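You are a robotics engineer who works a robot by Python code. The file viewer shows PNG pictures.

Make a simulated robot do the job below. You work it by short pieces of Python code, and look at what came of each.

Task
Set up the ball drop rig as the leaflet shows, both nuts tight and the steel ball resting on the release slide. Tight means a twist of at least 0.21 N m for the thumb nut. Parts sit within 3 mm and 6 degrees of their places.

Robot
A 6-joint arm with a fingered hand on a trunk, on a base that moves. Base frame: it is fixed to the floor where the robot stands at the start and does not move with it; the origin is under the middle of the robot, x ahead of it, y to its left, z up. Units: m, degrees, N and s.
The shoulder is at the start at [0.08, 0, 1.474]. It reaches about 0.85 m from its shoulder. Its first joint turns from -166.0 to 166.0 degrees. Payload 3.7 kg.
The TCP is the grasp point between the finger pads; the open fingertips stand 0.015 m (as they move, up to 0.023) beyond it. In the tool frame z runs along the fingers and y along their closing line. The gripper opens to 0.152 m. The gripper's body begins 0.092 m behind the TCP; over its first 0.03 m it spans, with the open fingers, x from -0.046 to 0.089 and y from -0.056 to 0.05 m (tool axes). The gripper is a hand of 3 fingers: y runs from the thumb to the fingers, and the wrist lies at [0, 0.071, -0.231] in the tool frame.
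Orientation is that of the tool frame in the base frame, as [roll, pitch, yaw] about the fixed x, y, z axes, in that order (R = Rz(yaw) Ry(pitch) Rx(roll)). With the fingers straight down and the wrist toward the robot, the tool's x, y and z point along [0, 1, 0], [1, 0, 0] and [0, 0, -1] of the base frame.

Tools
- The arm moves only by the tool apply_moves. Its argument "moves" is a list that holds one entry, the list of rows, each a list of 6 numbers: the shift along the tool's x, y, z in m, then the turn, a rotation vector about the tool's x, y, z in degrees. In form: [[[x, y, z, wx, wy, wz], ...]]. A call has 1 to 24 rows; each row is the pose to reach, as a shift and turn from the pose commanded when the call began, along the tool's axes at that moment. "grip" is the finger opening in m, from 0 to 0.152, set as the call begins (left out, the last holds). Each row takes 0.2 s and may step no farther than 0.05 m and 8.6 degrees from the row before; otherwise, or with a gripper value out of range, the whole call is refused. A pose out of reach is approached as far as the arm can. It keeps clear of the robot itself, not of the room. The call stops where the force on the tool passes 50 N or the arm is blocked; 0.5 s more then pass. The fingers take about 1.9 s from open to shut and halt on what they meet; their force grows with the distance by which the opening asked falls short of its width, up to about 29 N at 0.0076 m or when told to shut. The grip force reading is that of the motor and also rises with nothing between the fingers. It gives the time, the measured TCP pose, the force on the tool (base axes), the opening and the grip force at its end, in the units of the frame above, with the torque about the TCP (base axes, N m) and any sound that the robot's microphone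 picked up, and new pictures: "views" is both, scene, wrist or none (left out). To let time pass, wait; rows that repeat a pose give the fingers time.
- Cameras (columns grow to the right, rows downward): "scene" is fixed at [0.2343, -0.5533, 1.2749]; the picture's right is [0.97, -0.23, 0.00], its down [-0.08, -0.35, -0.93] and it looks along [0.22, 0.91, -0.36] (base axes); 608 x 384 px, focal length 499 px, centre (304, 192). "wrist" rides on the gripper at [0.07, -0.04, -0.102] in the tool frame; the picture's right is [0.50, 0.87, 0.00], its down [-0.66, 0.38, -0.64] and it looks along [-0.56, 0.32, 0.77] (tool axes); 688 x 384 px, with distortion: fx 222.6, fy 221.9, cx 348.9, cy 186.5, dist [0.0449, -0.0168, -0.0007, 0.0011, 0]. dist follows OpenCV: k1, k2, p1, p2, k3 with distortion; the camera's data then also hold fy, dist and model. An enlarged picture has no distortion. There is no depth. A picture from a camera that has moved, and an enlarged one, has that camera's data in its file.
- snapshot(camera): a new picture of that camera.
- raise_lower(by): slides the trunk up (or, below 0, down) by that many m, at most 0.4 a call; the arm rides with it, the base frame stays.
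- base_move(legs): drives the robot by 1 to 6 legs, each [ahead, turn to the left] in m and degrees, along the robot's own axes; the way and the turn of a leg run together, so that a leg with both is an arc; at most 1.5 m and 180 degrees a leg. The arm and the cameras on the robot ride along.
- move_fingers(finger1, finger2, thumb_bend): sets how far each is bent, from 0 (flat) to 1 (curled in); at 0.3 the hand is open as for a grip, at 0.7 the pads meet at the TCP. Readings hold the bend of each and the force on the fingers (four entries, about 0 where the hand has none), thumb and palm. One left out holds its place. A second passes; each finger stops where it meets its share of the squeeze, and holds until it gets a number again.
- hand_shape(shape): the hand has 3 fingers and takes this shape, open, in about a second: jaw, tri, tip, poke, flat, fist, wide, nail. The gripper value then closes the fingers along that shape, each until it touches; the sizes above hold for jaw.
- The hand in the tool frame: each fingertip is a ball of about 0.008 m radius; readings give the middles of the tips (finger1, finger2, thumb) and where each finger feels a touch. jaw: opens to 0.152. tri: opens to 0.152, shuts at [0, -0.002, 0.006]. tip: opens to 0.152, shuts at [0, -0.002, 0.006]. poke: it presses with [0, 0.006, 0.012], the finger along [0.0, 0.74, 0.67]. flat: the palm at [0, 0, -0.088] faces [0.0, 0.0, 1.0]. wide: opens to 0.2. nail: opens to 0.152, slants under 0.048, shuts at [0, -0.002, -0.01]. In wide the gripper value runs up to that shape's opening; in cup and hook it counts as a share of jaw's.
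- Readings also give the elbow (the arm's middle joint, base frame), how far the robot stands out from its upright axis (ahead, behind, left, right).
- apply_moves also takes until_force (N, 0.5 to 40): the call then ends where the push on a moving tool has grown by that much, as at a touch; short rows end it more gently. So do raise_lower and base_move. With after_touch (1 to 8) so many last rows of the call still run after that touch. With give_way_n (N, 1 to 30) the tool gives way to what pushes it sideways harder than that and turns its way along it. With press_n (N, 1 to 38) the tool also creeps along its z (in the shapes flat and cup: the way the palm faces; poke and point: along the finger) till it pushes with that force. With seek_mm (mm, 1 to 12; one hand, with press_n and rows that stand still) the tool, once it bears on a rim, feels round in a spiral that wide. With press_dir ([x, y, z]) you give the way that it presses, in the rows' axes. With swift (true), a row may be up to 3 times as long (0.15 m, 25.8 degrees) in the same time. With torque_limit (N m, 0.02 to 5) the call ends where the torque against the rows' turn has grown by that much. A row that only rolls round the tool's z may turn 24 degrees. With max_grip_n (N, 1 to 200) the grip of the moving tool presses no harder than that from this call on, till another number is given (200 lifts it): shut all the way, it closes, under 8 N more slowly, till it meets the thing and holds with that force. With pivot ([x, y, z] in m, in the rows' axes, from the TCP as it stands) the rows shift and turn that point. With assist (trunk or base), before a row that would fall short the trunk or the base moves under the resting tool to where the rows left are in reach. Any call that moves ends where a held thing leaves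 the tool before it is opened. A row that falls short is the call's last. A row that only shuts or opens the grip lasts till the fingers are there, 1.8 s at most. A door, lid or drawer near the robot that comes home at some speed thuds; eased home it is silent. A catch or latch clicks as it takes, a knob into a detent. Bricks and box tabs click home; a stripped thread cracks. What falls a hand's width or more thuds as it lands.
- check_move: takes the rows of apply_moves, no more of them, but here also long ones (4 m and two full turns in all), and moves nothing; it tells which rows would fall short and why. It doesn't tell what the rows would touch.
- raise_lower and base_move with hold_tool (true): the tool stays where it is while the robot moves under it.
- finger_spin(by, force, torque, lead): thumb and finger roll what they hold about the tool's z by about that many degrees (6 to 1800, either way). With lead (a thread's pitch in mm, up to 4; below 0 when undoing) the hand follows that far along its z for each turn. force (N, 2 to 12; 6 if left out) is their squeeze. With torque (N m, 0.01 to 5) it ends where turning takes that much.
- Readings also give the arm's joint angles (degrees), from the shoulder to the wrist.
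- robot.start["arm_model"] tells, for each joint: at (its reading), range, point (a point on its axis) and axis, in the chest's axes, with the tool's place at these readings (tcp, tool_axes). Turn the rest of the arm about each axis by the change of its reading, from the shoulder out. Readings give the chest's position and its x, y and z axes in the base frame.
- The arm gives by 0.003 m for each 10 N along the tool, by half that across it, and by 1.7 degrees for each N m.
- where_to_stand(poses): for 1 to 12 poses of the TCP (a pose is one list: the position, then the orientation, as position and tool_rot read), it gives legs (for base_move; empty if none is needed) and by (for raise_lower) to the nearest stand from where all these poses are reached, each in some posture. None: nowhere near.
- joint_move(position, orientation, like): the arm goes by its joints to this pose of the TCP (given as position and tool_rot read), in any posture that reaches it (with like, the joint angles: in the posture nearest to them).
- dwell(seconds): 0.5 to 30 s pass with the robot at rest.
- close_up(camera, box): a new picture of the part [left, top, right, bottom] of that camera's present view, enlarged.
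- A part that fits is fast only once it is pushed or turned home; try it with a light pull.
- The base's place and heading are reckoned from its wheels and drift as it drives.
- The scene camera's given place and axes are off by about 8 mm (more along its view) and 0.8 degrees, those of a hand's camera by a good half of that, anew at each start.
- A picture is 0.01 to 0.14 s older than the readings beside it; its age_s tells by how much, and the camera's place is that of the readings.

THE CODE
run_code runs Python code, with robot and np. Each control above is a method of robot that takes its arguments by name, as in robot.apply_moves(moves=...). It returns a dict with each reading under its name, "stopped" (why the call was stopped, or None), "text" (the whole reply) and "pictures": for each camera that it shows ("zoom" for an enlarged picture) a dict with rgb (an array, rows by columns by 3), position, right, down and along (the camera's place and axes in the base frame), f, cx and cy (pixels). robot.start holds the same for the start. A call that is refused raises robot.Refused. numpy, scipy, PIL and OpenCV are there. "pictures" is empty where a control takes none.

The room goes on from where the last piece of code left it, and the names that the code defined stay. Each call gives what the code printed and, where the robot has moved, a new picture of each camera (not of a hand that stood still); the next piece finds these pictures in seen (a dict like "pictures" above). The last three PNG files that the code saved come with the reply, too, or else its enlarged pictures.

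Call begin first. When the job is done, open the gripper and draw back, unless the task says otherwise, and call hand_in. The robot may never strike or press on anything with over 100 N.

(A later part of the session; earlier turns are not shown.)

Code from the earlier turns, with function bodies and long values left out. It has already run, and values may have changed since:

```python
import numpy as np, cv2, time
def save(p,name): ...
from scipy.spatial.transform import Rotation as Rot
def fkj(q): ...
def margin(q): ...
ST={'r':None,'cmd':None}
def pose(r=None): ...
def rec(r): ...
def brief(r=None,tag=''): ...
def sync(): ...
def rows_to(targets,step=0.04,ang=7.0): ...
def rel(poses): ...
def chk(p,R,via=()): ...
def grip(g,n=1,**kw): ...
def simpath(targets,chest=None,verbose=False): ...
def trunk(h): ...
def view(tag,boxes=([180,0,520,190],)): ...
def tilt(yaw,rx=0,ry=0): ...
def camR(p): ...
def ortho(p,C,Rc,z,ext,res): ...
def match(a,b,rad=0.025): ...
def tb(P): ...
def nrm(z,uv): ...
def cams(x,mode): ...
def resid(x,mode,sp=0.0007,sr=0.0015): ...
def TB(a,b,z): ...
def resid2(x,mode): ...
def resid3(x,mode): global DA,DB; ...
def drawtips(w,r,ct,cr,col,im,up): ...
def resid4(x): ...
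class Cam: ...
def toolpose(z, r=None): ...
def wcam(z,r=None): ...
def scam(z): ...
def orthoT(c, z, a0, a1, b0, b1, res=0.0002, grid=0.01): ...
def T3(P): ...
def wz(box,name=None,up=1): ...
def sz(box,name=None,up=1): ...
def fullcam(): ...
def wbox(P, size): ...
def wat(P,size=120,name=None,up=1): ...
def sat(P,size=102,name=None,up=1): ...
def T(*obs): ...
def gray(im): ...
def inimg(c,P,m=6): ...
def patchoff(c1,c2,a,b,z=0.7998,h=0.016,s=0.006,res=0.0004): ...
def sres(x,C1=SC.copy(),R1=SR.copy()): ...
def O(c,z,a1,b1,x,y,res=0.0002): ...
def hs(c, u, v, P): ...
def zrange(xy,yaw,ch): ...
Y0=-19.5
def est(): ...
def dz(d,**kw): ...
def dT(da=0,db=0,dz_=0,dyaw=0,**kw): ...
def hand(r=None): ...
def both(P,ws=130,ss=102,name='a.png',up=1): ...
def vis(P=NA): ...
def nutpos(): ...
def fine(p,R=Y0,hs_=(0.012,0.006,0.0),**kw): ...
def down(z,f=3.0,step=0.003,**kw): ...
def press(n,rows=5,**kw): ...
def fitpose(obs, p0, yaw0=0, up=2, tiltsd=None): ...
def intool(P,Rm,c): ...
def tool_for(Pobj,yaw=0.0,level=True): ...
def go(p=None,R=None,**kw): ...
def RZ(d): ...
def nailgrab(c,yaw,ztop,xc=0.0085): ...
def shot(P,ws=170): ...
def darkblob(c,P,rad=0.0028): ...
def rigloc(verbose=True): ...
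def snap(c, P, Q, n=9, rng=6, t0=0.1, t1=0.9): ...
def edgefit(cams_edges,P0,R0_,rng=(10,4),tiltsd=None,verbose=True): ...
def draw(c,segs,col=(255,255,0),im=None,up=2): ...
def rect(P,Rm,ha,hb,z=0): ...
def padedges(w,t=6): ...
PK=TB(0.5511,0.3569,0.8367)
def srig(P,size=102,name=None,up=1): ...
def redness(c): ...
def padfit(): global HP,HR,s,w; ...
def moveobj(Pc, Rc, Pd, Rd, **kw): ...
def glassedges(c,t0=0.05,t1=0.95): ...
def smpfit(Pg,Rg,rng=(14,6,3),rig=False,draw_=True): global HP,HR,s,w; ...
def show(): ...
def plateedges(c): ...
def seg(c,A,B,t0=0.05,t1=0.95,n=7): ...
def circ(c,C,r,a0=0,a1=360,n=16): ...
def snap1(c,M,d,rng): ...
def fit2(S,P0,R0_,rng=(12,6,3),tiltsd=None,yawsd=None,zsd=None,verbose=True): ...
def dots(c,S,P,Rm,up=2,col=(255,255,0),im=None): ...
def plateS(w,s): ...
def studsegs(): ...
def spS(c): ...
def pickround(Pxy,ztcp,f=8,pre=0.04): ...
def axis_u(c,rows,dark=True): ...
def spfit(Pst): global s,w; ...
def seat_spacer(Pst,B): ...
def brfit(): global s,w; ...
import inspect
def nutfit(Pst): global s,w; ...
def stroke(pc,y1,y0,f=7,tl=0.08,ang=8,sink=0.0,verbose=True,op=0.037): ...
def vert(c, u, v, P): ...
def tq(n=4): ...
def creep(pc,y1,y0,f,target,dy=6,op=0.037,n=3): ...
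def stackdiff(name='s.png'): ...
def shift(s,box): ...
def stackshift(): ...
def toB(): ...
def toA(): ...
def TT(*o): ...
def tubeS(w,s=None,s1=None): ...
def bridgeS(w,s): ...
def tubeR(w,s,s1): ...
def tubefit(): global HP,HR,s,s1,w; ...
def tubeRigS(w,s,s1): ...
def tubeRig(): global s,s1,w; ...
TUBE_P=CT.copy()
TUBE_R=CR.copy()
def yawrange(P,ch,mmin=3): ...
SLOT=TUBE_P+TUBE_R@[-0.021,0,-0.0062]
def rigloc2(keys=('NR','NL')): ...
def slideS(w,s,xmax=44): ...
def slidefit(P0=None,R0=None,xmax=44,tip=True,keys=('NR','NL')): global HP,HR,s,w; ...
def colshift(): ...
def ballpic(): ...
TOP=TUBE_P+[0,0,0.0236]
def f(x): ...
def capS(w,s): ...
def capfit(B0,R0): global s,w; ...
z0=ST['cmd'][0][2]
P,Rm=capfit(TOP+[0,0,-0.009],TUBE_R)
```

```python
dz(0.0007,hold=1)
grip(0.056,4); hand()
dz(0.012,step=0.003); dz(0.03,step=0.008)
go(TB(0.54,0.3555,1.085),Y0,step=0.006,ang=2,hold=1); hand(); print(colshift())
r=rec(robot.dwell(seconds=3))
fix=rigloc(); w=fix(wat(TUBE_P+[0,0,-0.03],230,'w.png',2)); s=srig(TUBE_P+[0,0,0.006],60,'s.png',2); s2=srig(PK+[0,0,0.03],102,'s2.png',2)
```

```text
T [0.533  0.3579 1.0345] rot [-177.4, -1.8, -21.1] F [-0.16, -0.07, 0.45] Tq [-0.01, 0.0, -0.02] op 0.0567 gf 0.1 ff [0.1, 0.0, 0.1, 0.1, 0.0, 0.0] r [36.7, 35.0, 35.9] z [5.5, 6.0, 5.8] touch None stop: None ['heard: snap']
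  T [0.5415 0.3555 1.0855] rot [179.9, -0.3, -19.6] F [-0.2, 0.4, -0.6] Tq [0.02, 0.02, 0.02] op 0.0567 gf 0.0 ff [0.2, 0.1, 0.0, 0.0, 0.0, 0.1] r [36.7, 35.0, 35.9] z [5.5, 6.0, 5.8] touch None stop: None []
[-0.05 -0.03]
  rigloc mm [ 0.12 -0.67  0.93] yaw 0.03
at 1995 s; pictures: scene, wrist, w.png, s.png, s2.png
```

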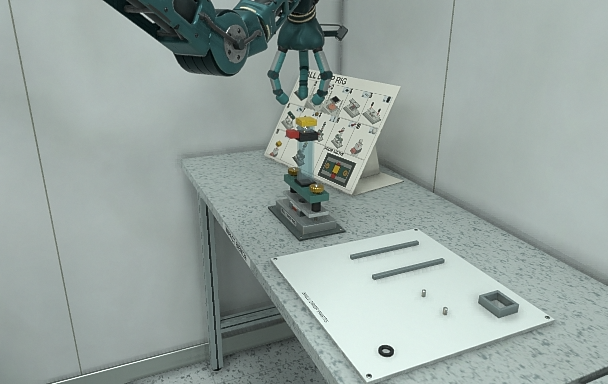

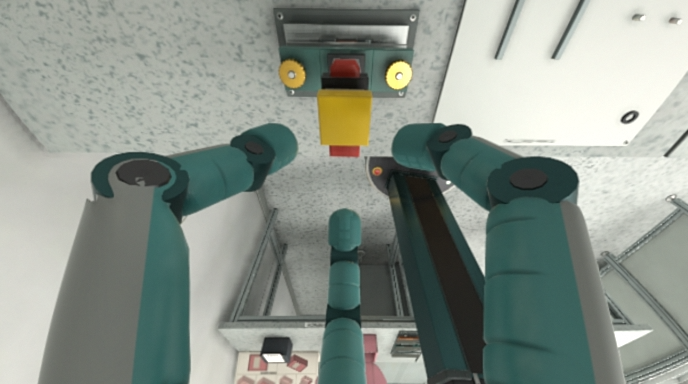

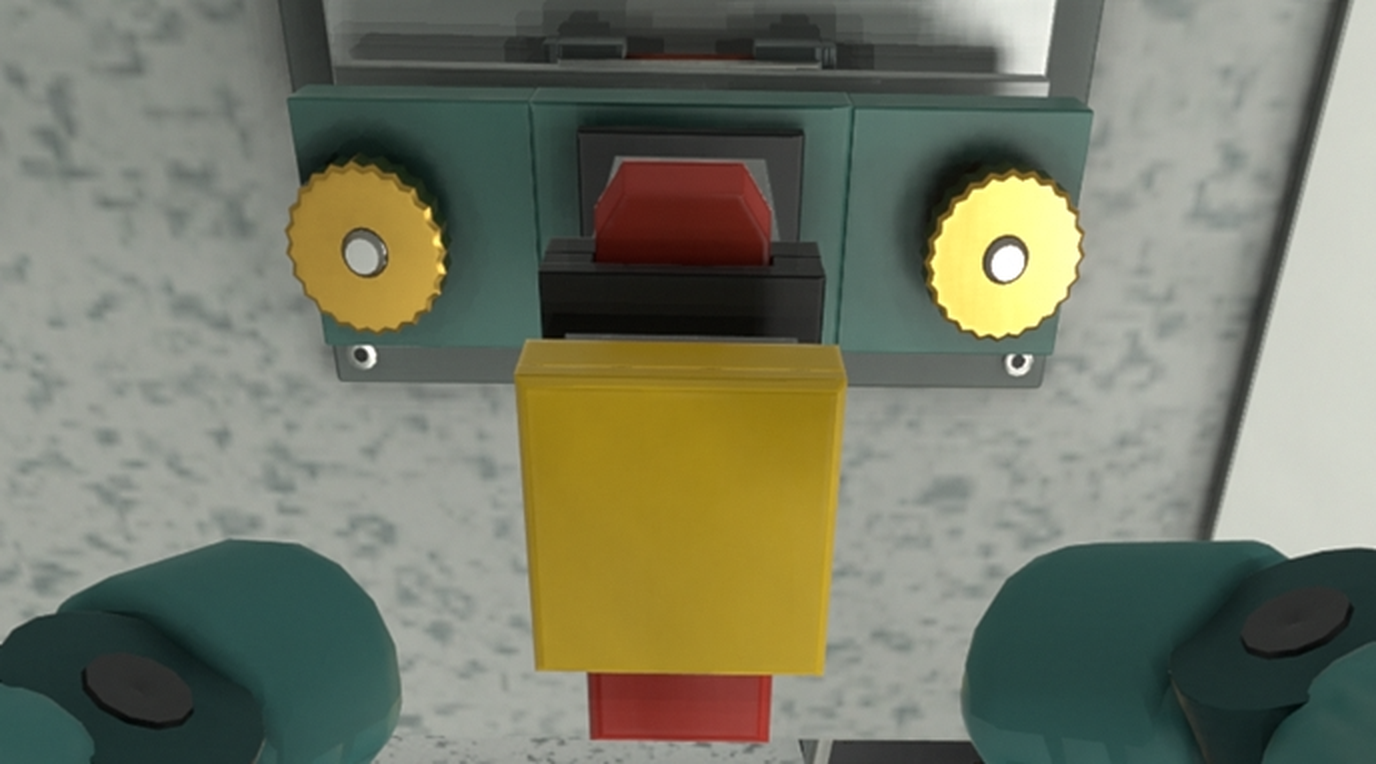

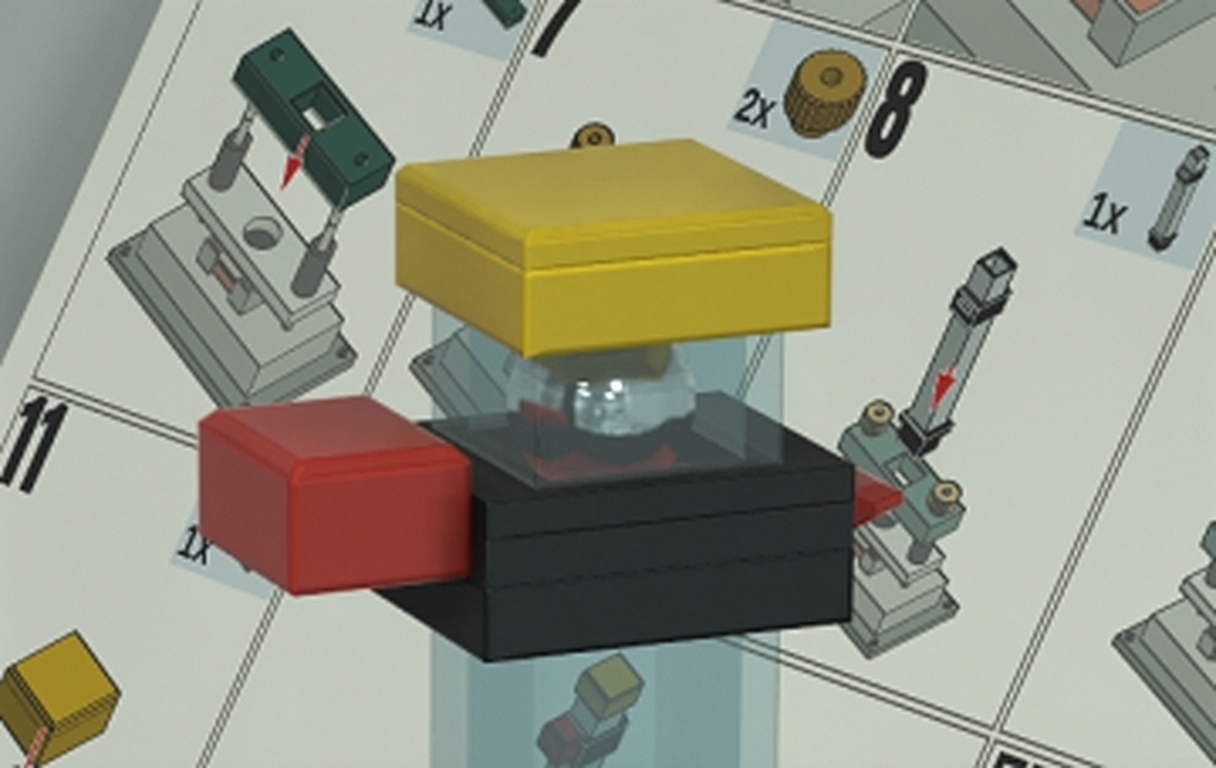

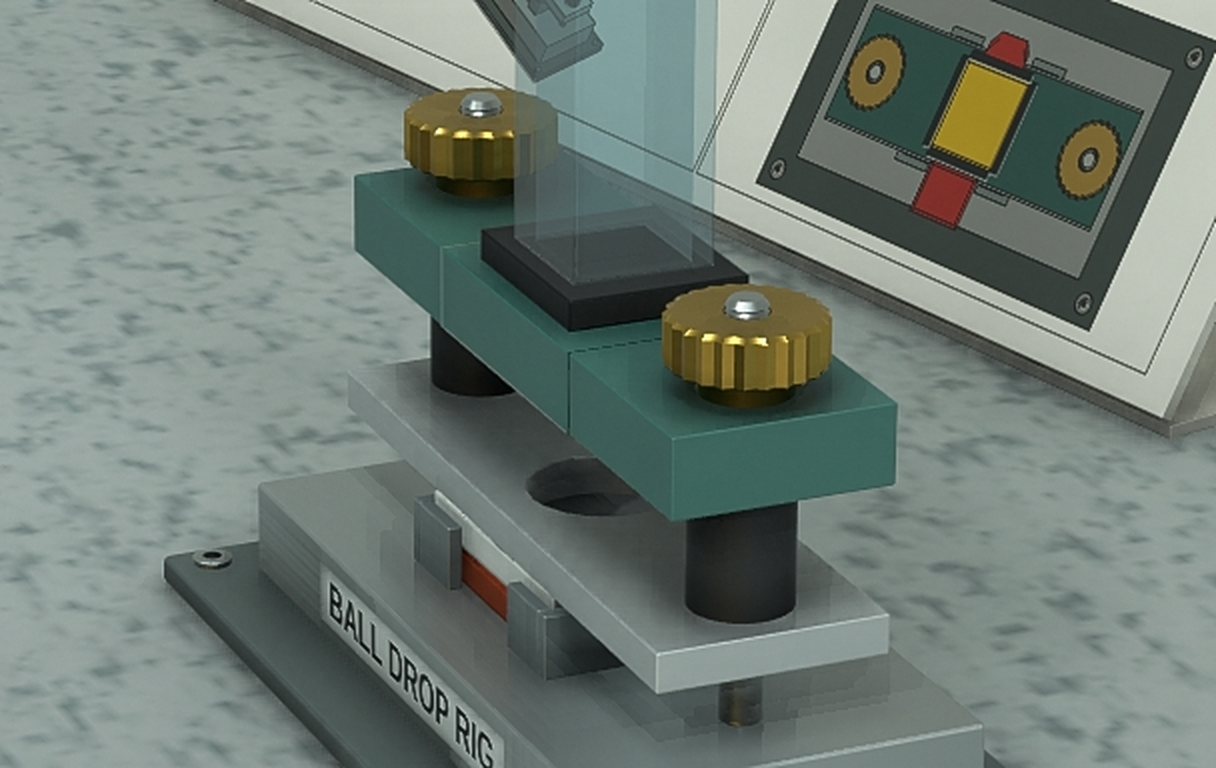

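```python
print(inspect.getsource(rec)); print(ST.keys())
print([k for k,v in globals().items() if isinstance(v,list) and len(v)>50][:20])
s=srig(PK+TB(-0.02,0,-0.003),50,'s.png',2)
print(stackshift())
```

```text
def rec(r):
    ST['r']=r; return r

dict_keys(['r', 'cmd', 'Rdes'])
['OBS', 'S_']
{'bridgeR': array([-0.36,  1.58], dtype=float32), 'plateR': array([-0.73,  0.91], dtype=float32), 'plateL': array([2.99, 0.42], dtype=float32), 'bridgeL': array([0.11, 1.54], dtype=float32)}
at 1995 s; pictures: s.png
```

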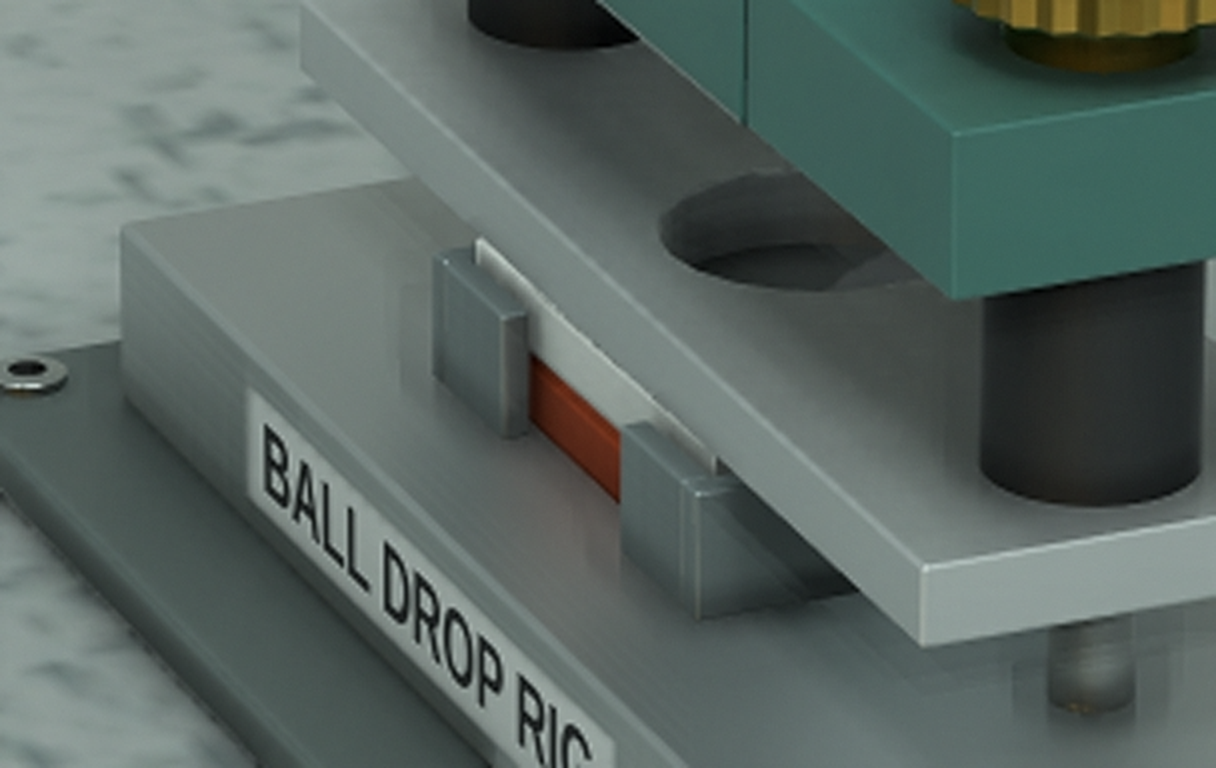

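```python
fix=rigloc(); w=fix(wat(TOP+[0,0,-0.012],230)); s=srig(TUBE_P+[0,0,0.008],60)
h=17.5;t=12.2
S=seg(w,(h,-h,0),(h,h,0),0.1,0.9,7)+seg(w,(-h,-h,t),(-h,h,t),0.02,0.13,3)+seg(w,(-h,-h,t),(-h,h,t),0.87,0.98,3)
for j in(-1,1): S+=seg(w,(h,h*j,t),(-h,h*j,t),0.1,0.9,6)
S+=seg(s,(-h,-h,0),(h,-h,0),0.1,0.9,6)+seg(s,(-h,-h,0),(-h,h,0),0.1,0.9,5)+seg(s,(h,-h,0),(h,-h,t),0.15,0.85,4)+seg(s,(-h,h,0),(-h,h,t),0.15,0.85,4)
P,Rm=fit2(S,TOP-[0,0,0.0088],TUBE_R,rng=(12,6,3))
print('cap bottom - tube top',(TUBE_R.T@(P-TOP)*1000).round(2),np.degrees(Rot.from_matrix(TUBE_R.T@Rm).as_rotvec()).round(2),' cap - rig axis',(T3(P-PK)*1000).round(1)[:2])
im=dots(s,S,P,Rm,up=2)
# expected outlines of the slide's handle (home) and the ball (on the blade, on the axis)
O=SLOT+[0,0,-0.0005]
c8=[O+TUBE_R@np.array([x,y,z])/1000 for x,y,z in((0,-13,-2),(-20,-13,-2),(-20,13,-2),(-20,13,10.4),(-20,-13,10.4),(0,-13,10.4))]
im=draw(s,[(c8[i],c8[(i+1)%6]) for i in range(6)],(0,255,255),im,2)
bc=np.r_[TUBE_P[:2],O[2]+0.012]; u,v=s.proj(bc)*2; rr=np.linalg.norm(s.proj(bc+s.R[:,0]*0.01)*2-[u,v])
cv2.circle(im,(int(u),int(v)),int(rr),(0,255,255),1); save(im,'s.png')
```

```text
rigloc mm [ 0.12 -0.67  0.93] yaw 0.03
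  fit [0.5522 0.3559 1.0205] rot [ 0.03  0.65 -0.57] n 44 res med/max 0.08 0.65
cap bottom - tube top [ 0.36  0.39 -8.51] [ 0.02  0.63 -1.03]  cap - rig axis [ 1.1 -1. ]
at 1995 s; pictures: s.png
```

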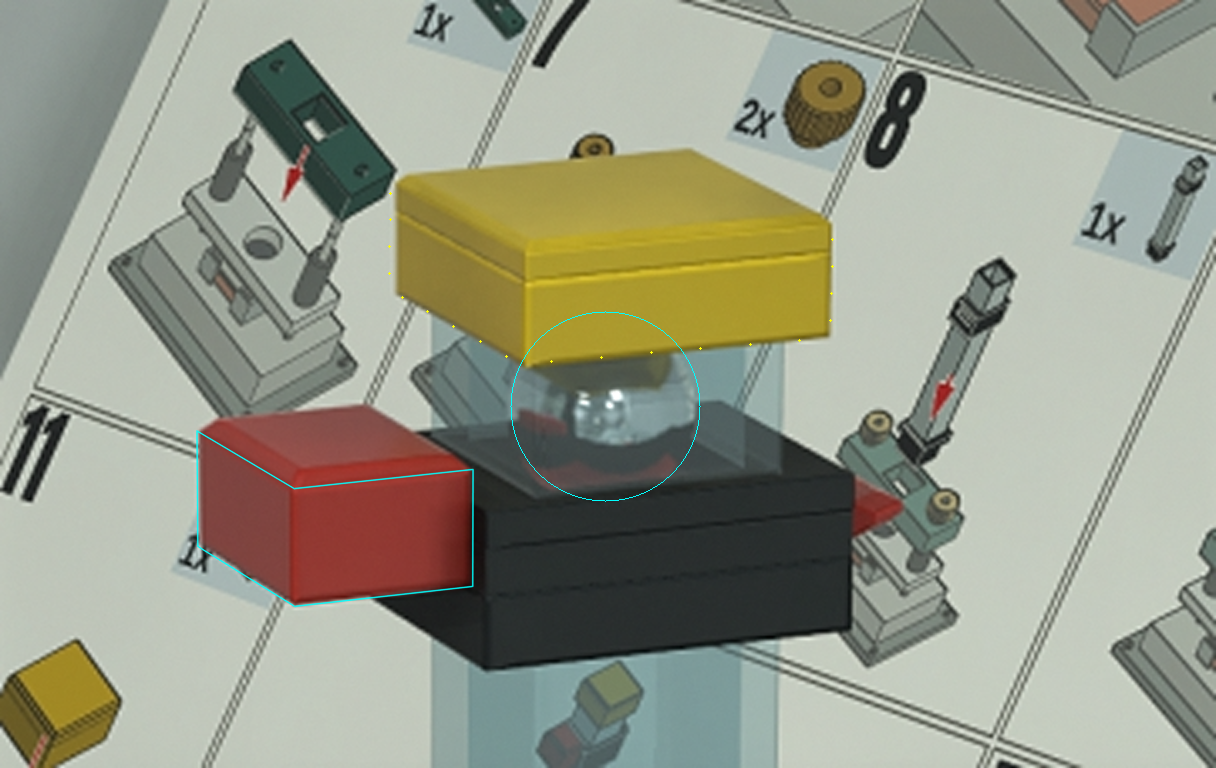

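```python
cap_ref=srig(TUBE_P+[0,0,0.008],60)
grip(0.004,3,max_grip_n=5); hand()
go(np.r_[P[:2],1.062],Y0,step=0.005,hold=1); hand()
r=down(1.044,f=6,step=0.001); hand()
r=rec(robot.dwell(seconds=1)); hand()
c1=srig(TUBE_P+[0,0,0.008],60)
r=dz(0.006,step=0.001); hand()
dz(0.03,step=0.008,hold=1); hand()
r=rec(robot.dwell(seconds=3)); hand(); print(colshift())
c2=srig(TUBE_P+[0,0,0.008],60)
d=(np.abs(c2.rgb.astype(int)-cap_ref.rgb.astype(int)).clip(0,85)*3).astype(np.uint8)
save(np.vstack([np.hstack([cap_ref.rgb,c1.rgb]),np.hstack([c2.rgb,d])]),'s.png')
```

```text
T [0.5401 0.3547 1.0855] rot [-180.0, -0.3, -19.6] F [0.02, 0.14, -0.08] Tq [0.01, 0.04, -0.01] op 0.0033 gf 0.2 ff [0.1, 0.0, 0.0, 0.0, 0.0, 0.0] r [10.2, 9.7, 9.2] z [5.5, 5.5, 5.7] touch None stop: None []
  T [0.5525 0.3562 1.0636] rot [179.9, -0.3, -19.6] F [0.3, 0.4, 0.3] Tq [0.02, 0.01, 0.0] op 0.0036 gf 0.0 ff [0.0, 0.0, 0.0, 0.0, 0.1, 0.0] r [10.2, 10.1, 9.2] z [5.5, 6.0, 5.7] touch None stop: None []
  [go] stopped in row 17: the force on the tool changed by as much as was asked; the commanded pose now lies on the row's line, as far along as the tool got []
  T [0.5525 0.3547 1.0501] rot [-180.0, -0.3, -19.6] F [0.0, 1.5, 0.7] Tq [0.02, -0.03, -0.02] op 0.004 gf 0.0 ff [0.0, 0.2, 0.0, 0.0, 0.2, 0.0] r [10.2, 10.1, 9.2] z [5.5, 6.0, 5.7] touch None stop: stopped in row 17: the force on the tool changed by as much as was asked; the commanded pose now lies on the row's line, as far along as the tool got []
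  T [0.5525 0.3546 1.05  ] rot [-180.0, -0.3, -19.6] F [-0.12, 0.12, 0.5] Tq [-0.01, 0.0, -0.02] op 0.004 gf 0.0 ff [0.2, 0.4, 0.0, 0.1, 0.3, 0.0] r [10.2, 10.1, 9.2] z [5.5, 6.0, 5.7] touch None stop: None []
  T [0.552  0.356  1.0556] rot [-180.0, -0.3, -19.6] F [0.0, 0.3, 0.5] Tq [-0.03, 0.0, 0.01] op 0.004 gf 0.0 ff [0.0, 0.0, 0.1, 0.0, 0.0, 0.0] r [10.2, 10.1, 9.2] z [5.5, 6.0, 5.7] touch None stop: None []
  T [0.5526 0.3566 1.0866] rot [-180.0, -0.3, -19.6] F [0.0, -0.9, -0.3] Tq [-0.02, 0.02, -0.02] op 0.004 gf 0.0 ff [0.0, 0.1, 0.0, 0.1, 0.1, 0.0] r [10.2, 10.1, 9.2] z [5.5, 6.0, 5.7] touch None stop: None []
  T [0.5526 0.3564 1.0863] rot [-180.0, -0.3, -19.6] F [0.24, 0.03, -0.12] Tq [0.01, -0.01, -0.01] op 0.004 gf 0.0 ff [0.0, 0.1, 0.0, 0.0, 0.0, 0.0] r [10.2, 10.1, 9.2] z [5.5, 6.0, 5.7] touch None stop: None []
[-0.12 -0.03]
at 2011 s; pictures: scene, wrist, s.png
```

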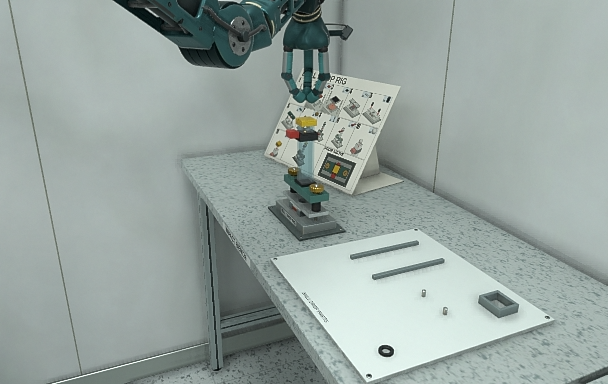

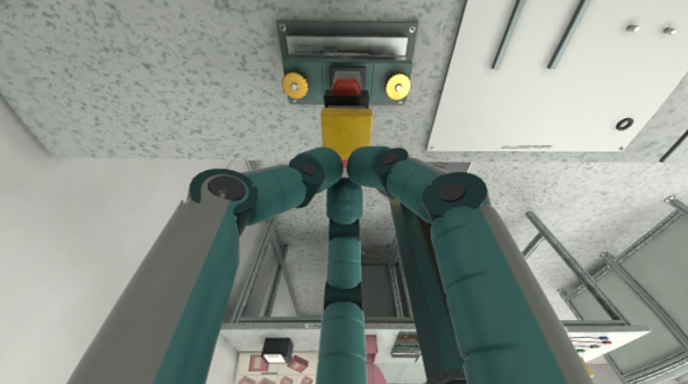

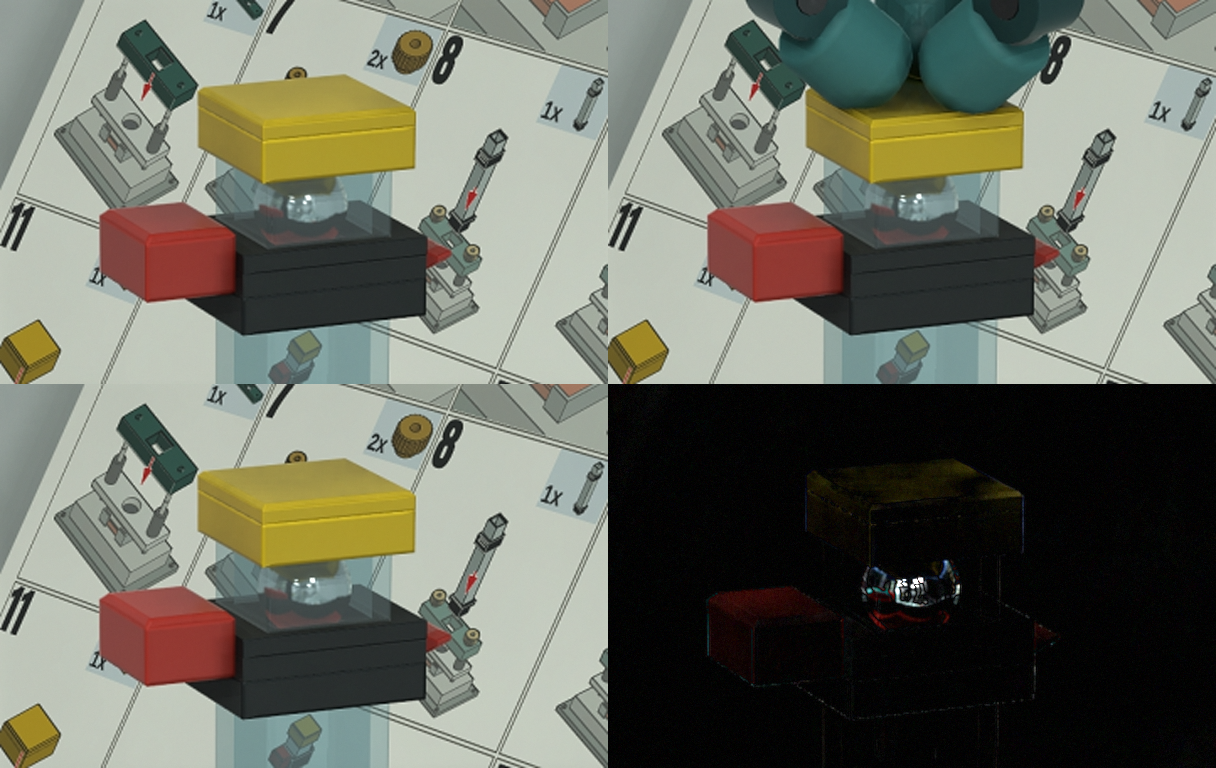

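```python
dz(0.02,step=0.008)
print(simpath([(ST['cmd'][0],Y0),(TB(0.52,0.2,1.10),Y0),(TB(0.48,0.05,1.02),Y0)]))
go(TB(0.52,0.2,1.10),Y0,step=0.02)
go(TB(0.48,0.05,1.02),Y0,step=0.02)
grip(0.12,4,max_grip_n=200)
r=rec(robot.dwell(seconds=6)); hand()
c1=srig(TUBE_P+[0,0,0.008],60)
r=rec(robot.dwell(seconds=6)); hand()
c2=srig(TUBE_P+[0,0,0.008],60)
d=(np.abs(c2.rgb.astype(int)-c1.rgb.astype(int)).clip(0,85)*3).astype(np.uint8)
save(np.hstack([c2.rgb,d]),'d.png')
s=srig(PK+[0,0,0.085],205,'s.png',2); print(stackshift(),colshift())
```

```text
(np.float64(8.5), (array([0.463, 0.137, 1.02 ]), array([ -11.,   20.,    0.,  113.,   35., -106.,  139.])), array([ -11.,   20.,    0.,  113.,   35., -106.,  139.]))
  T [0.4786 0.0505 1.0212] rot [-179.9, -0.3, -19.6] F [-0.01, 0.11, -0.04] Tq [-0.02, 0.0, 0.0] op 0.1192 gf 0.1 ff [0.0, 0.1, 0.1, 0.0, 0.0, 0.0] r [68.1, 67.9, 68.5] z [5.9, 5.1, 6.3] touch None stop: None []
  T [0.4786 0.0505 1.0212] rot [-179.9, -0.3, -19.6] F [0.07, -0.04, 0.0] Tq [0.02, -0.02, 0.0] op 0.1192 gf 0.0 ff [0.0, 0.0, 0.1, 0.0, 0.0, 0.0] r [68.1, 67.9, 68.5] z [5.9, 5.1, 6.3] touch None stop: None []
{'bridgeR': array([-0.5 ,  1.65], dtype=float32), 'plateR': array([-0.62,  0.89], dtype=float32), 'plateL': array([2.8 , 0.28], dtype=float32), 'bridgeL': array([0.07, 1.5 ], dtype=float32)} [0.87 0.1 ]
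at 2031 s; pictures: scene, wrist, d.png, s.png
```

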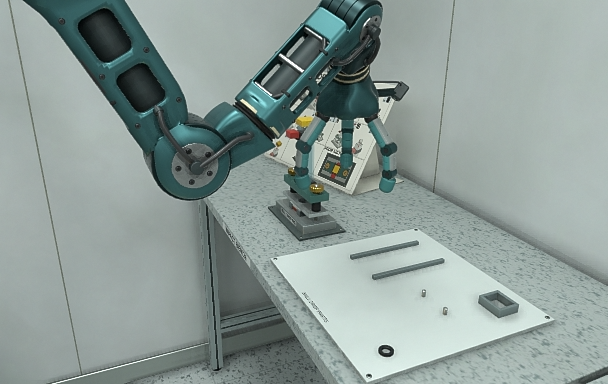

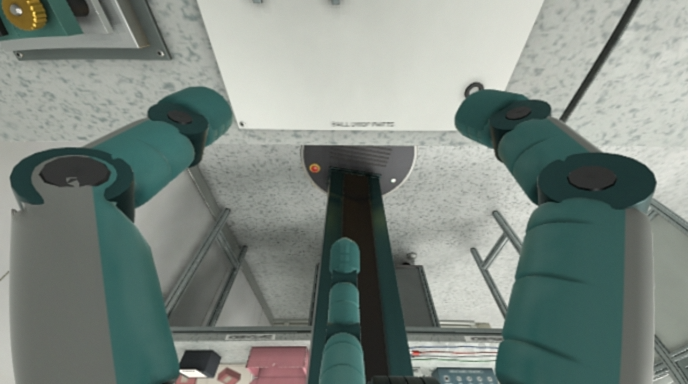

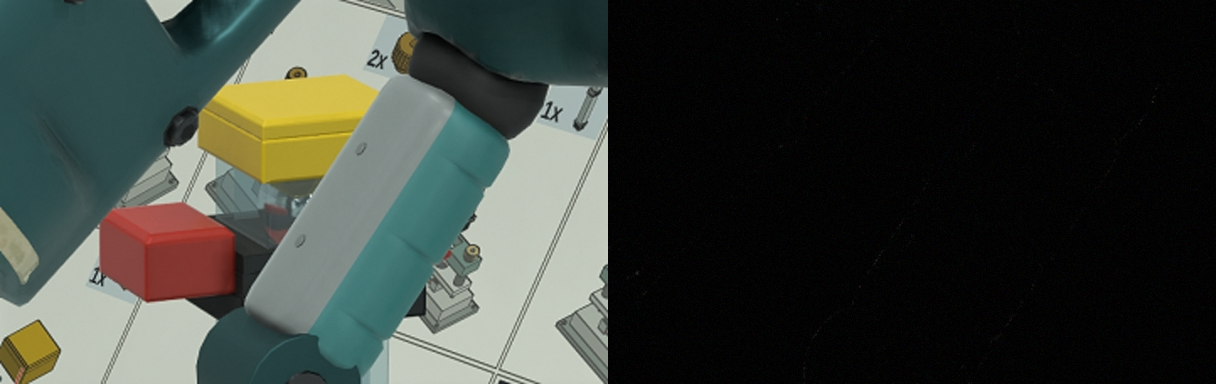

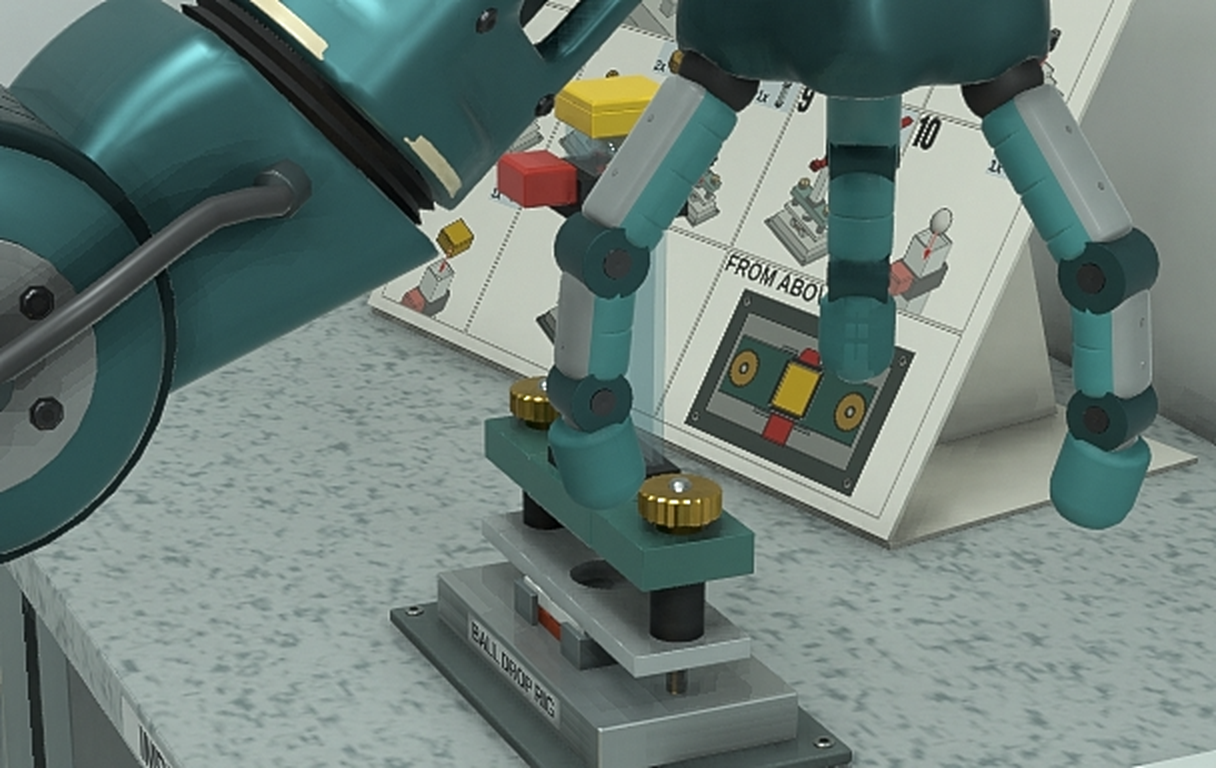

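```python
print(simpath([(ST['cmd'][0],Y0),(TB(0.62,-0.03,1.08),Y0)]))
go(TB(0.62,-0.03,1.08),Y0,step=0.02)
r=rec(robot.raise_lower(by=0.06)); sync(); r=rec(robot.dwell(seconds=3)); hand()
c1=srig(TUBE_P+[0,0,0.008],60); r=rec(robot.dwell(seconds=5)); c2=srig(TUBE_P+[0,0,0.008],60)
d=(np.abs(c2.rgb.astype(int)-c1.rgb.astype(int)).clip(0,85)*3).astype(np.uint8)
save(np.hstack([c2.rgb,d]),'d.png')
s=srig(PK+[0,0,0.085],215,'s.png',2); print(stackshift(),colshift())
```

```text
(np.float64(8.1), (array([0.514, 0.119, 1.04 ]), array([  -7.,   29.,    0.,  103.,   37., -107.,  136.])), array([  -2.,   47.,    0.,   76.,   38., -103.,  127.]))
  T [ 0.6196 -0.0306  1.1422] rot [-180.0, -0.2, -19.6] F [-0.1, -0.07, 0.03] Tq [0.0, -0.02, -0.01] op 0.1192 gf 0.0 ff [0.1, 0.0, 0.0, 0.0, 0.0, 0.0] r [68.1, 67.9, 68.5] z [5.9, 5.1, 6.3] touch None stop: None []
{'bridgeR': array([-0.43,  1.59], dtype=float32), 'plateR': array([-0.6 ,  0.78], dtype=float32), 'plateL': array([2.72, 0.32], dtype=float32), 'bridgeL': array([0.14, 1.45], dtype=float32)} [-0.09 -0.03]
at 2042 s; pictures: scene, wrist, d.png, s.png
```

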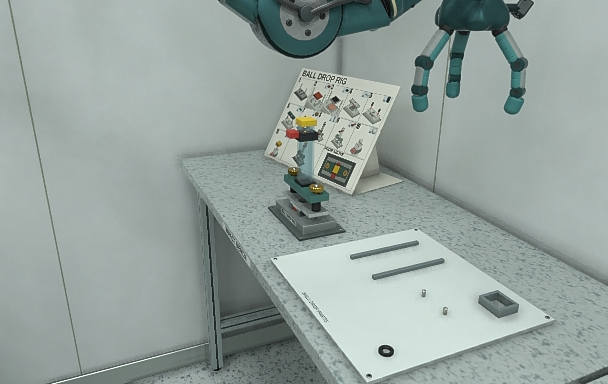

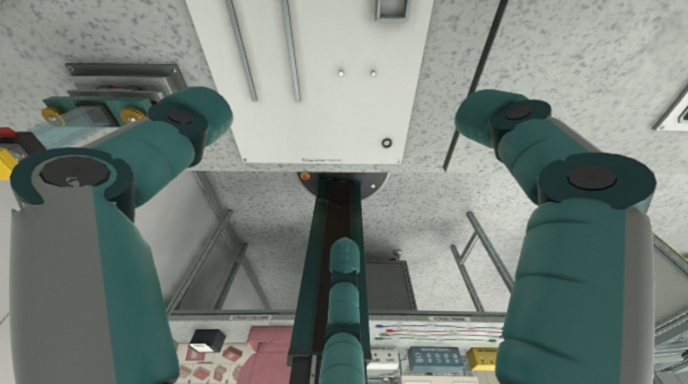

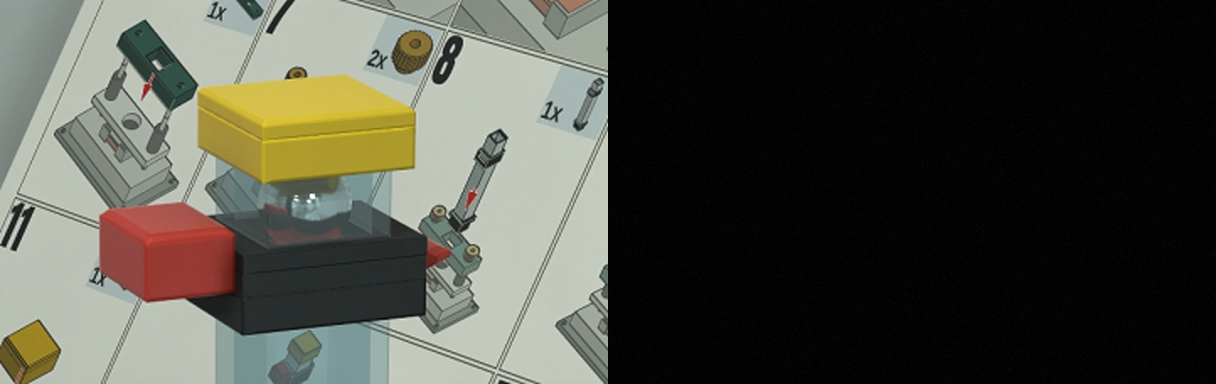

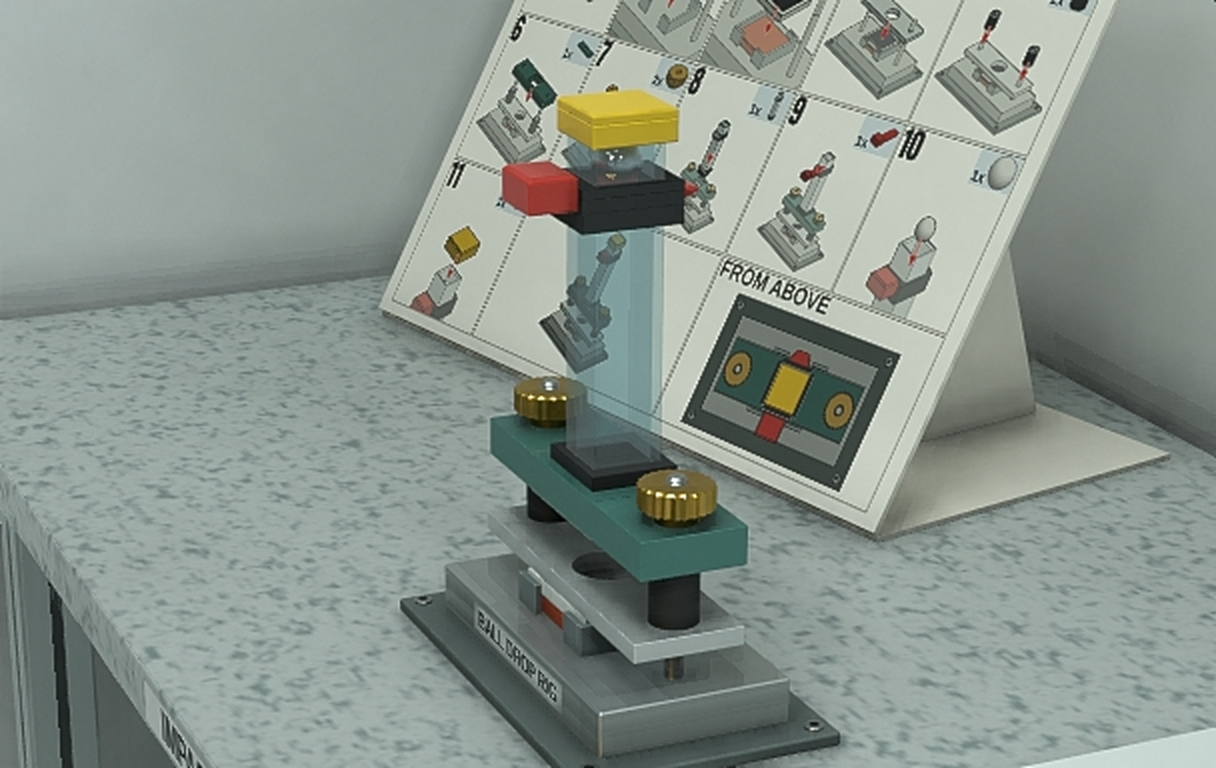

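Request:
hand_in()

```text
Handed in.
```

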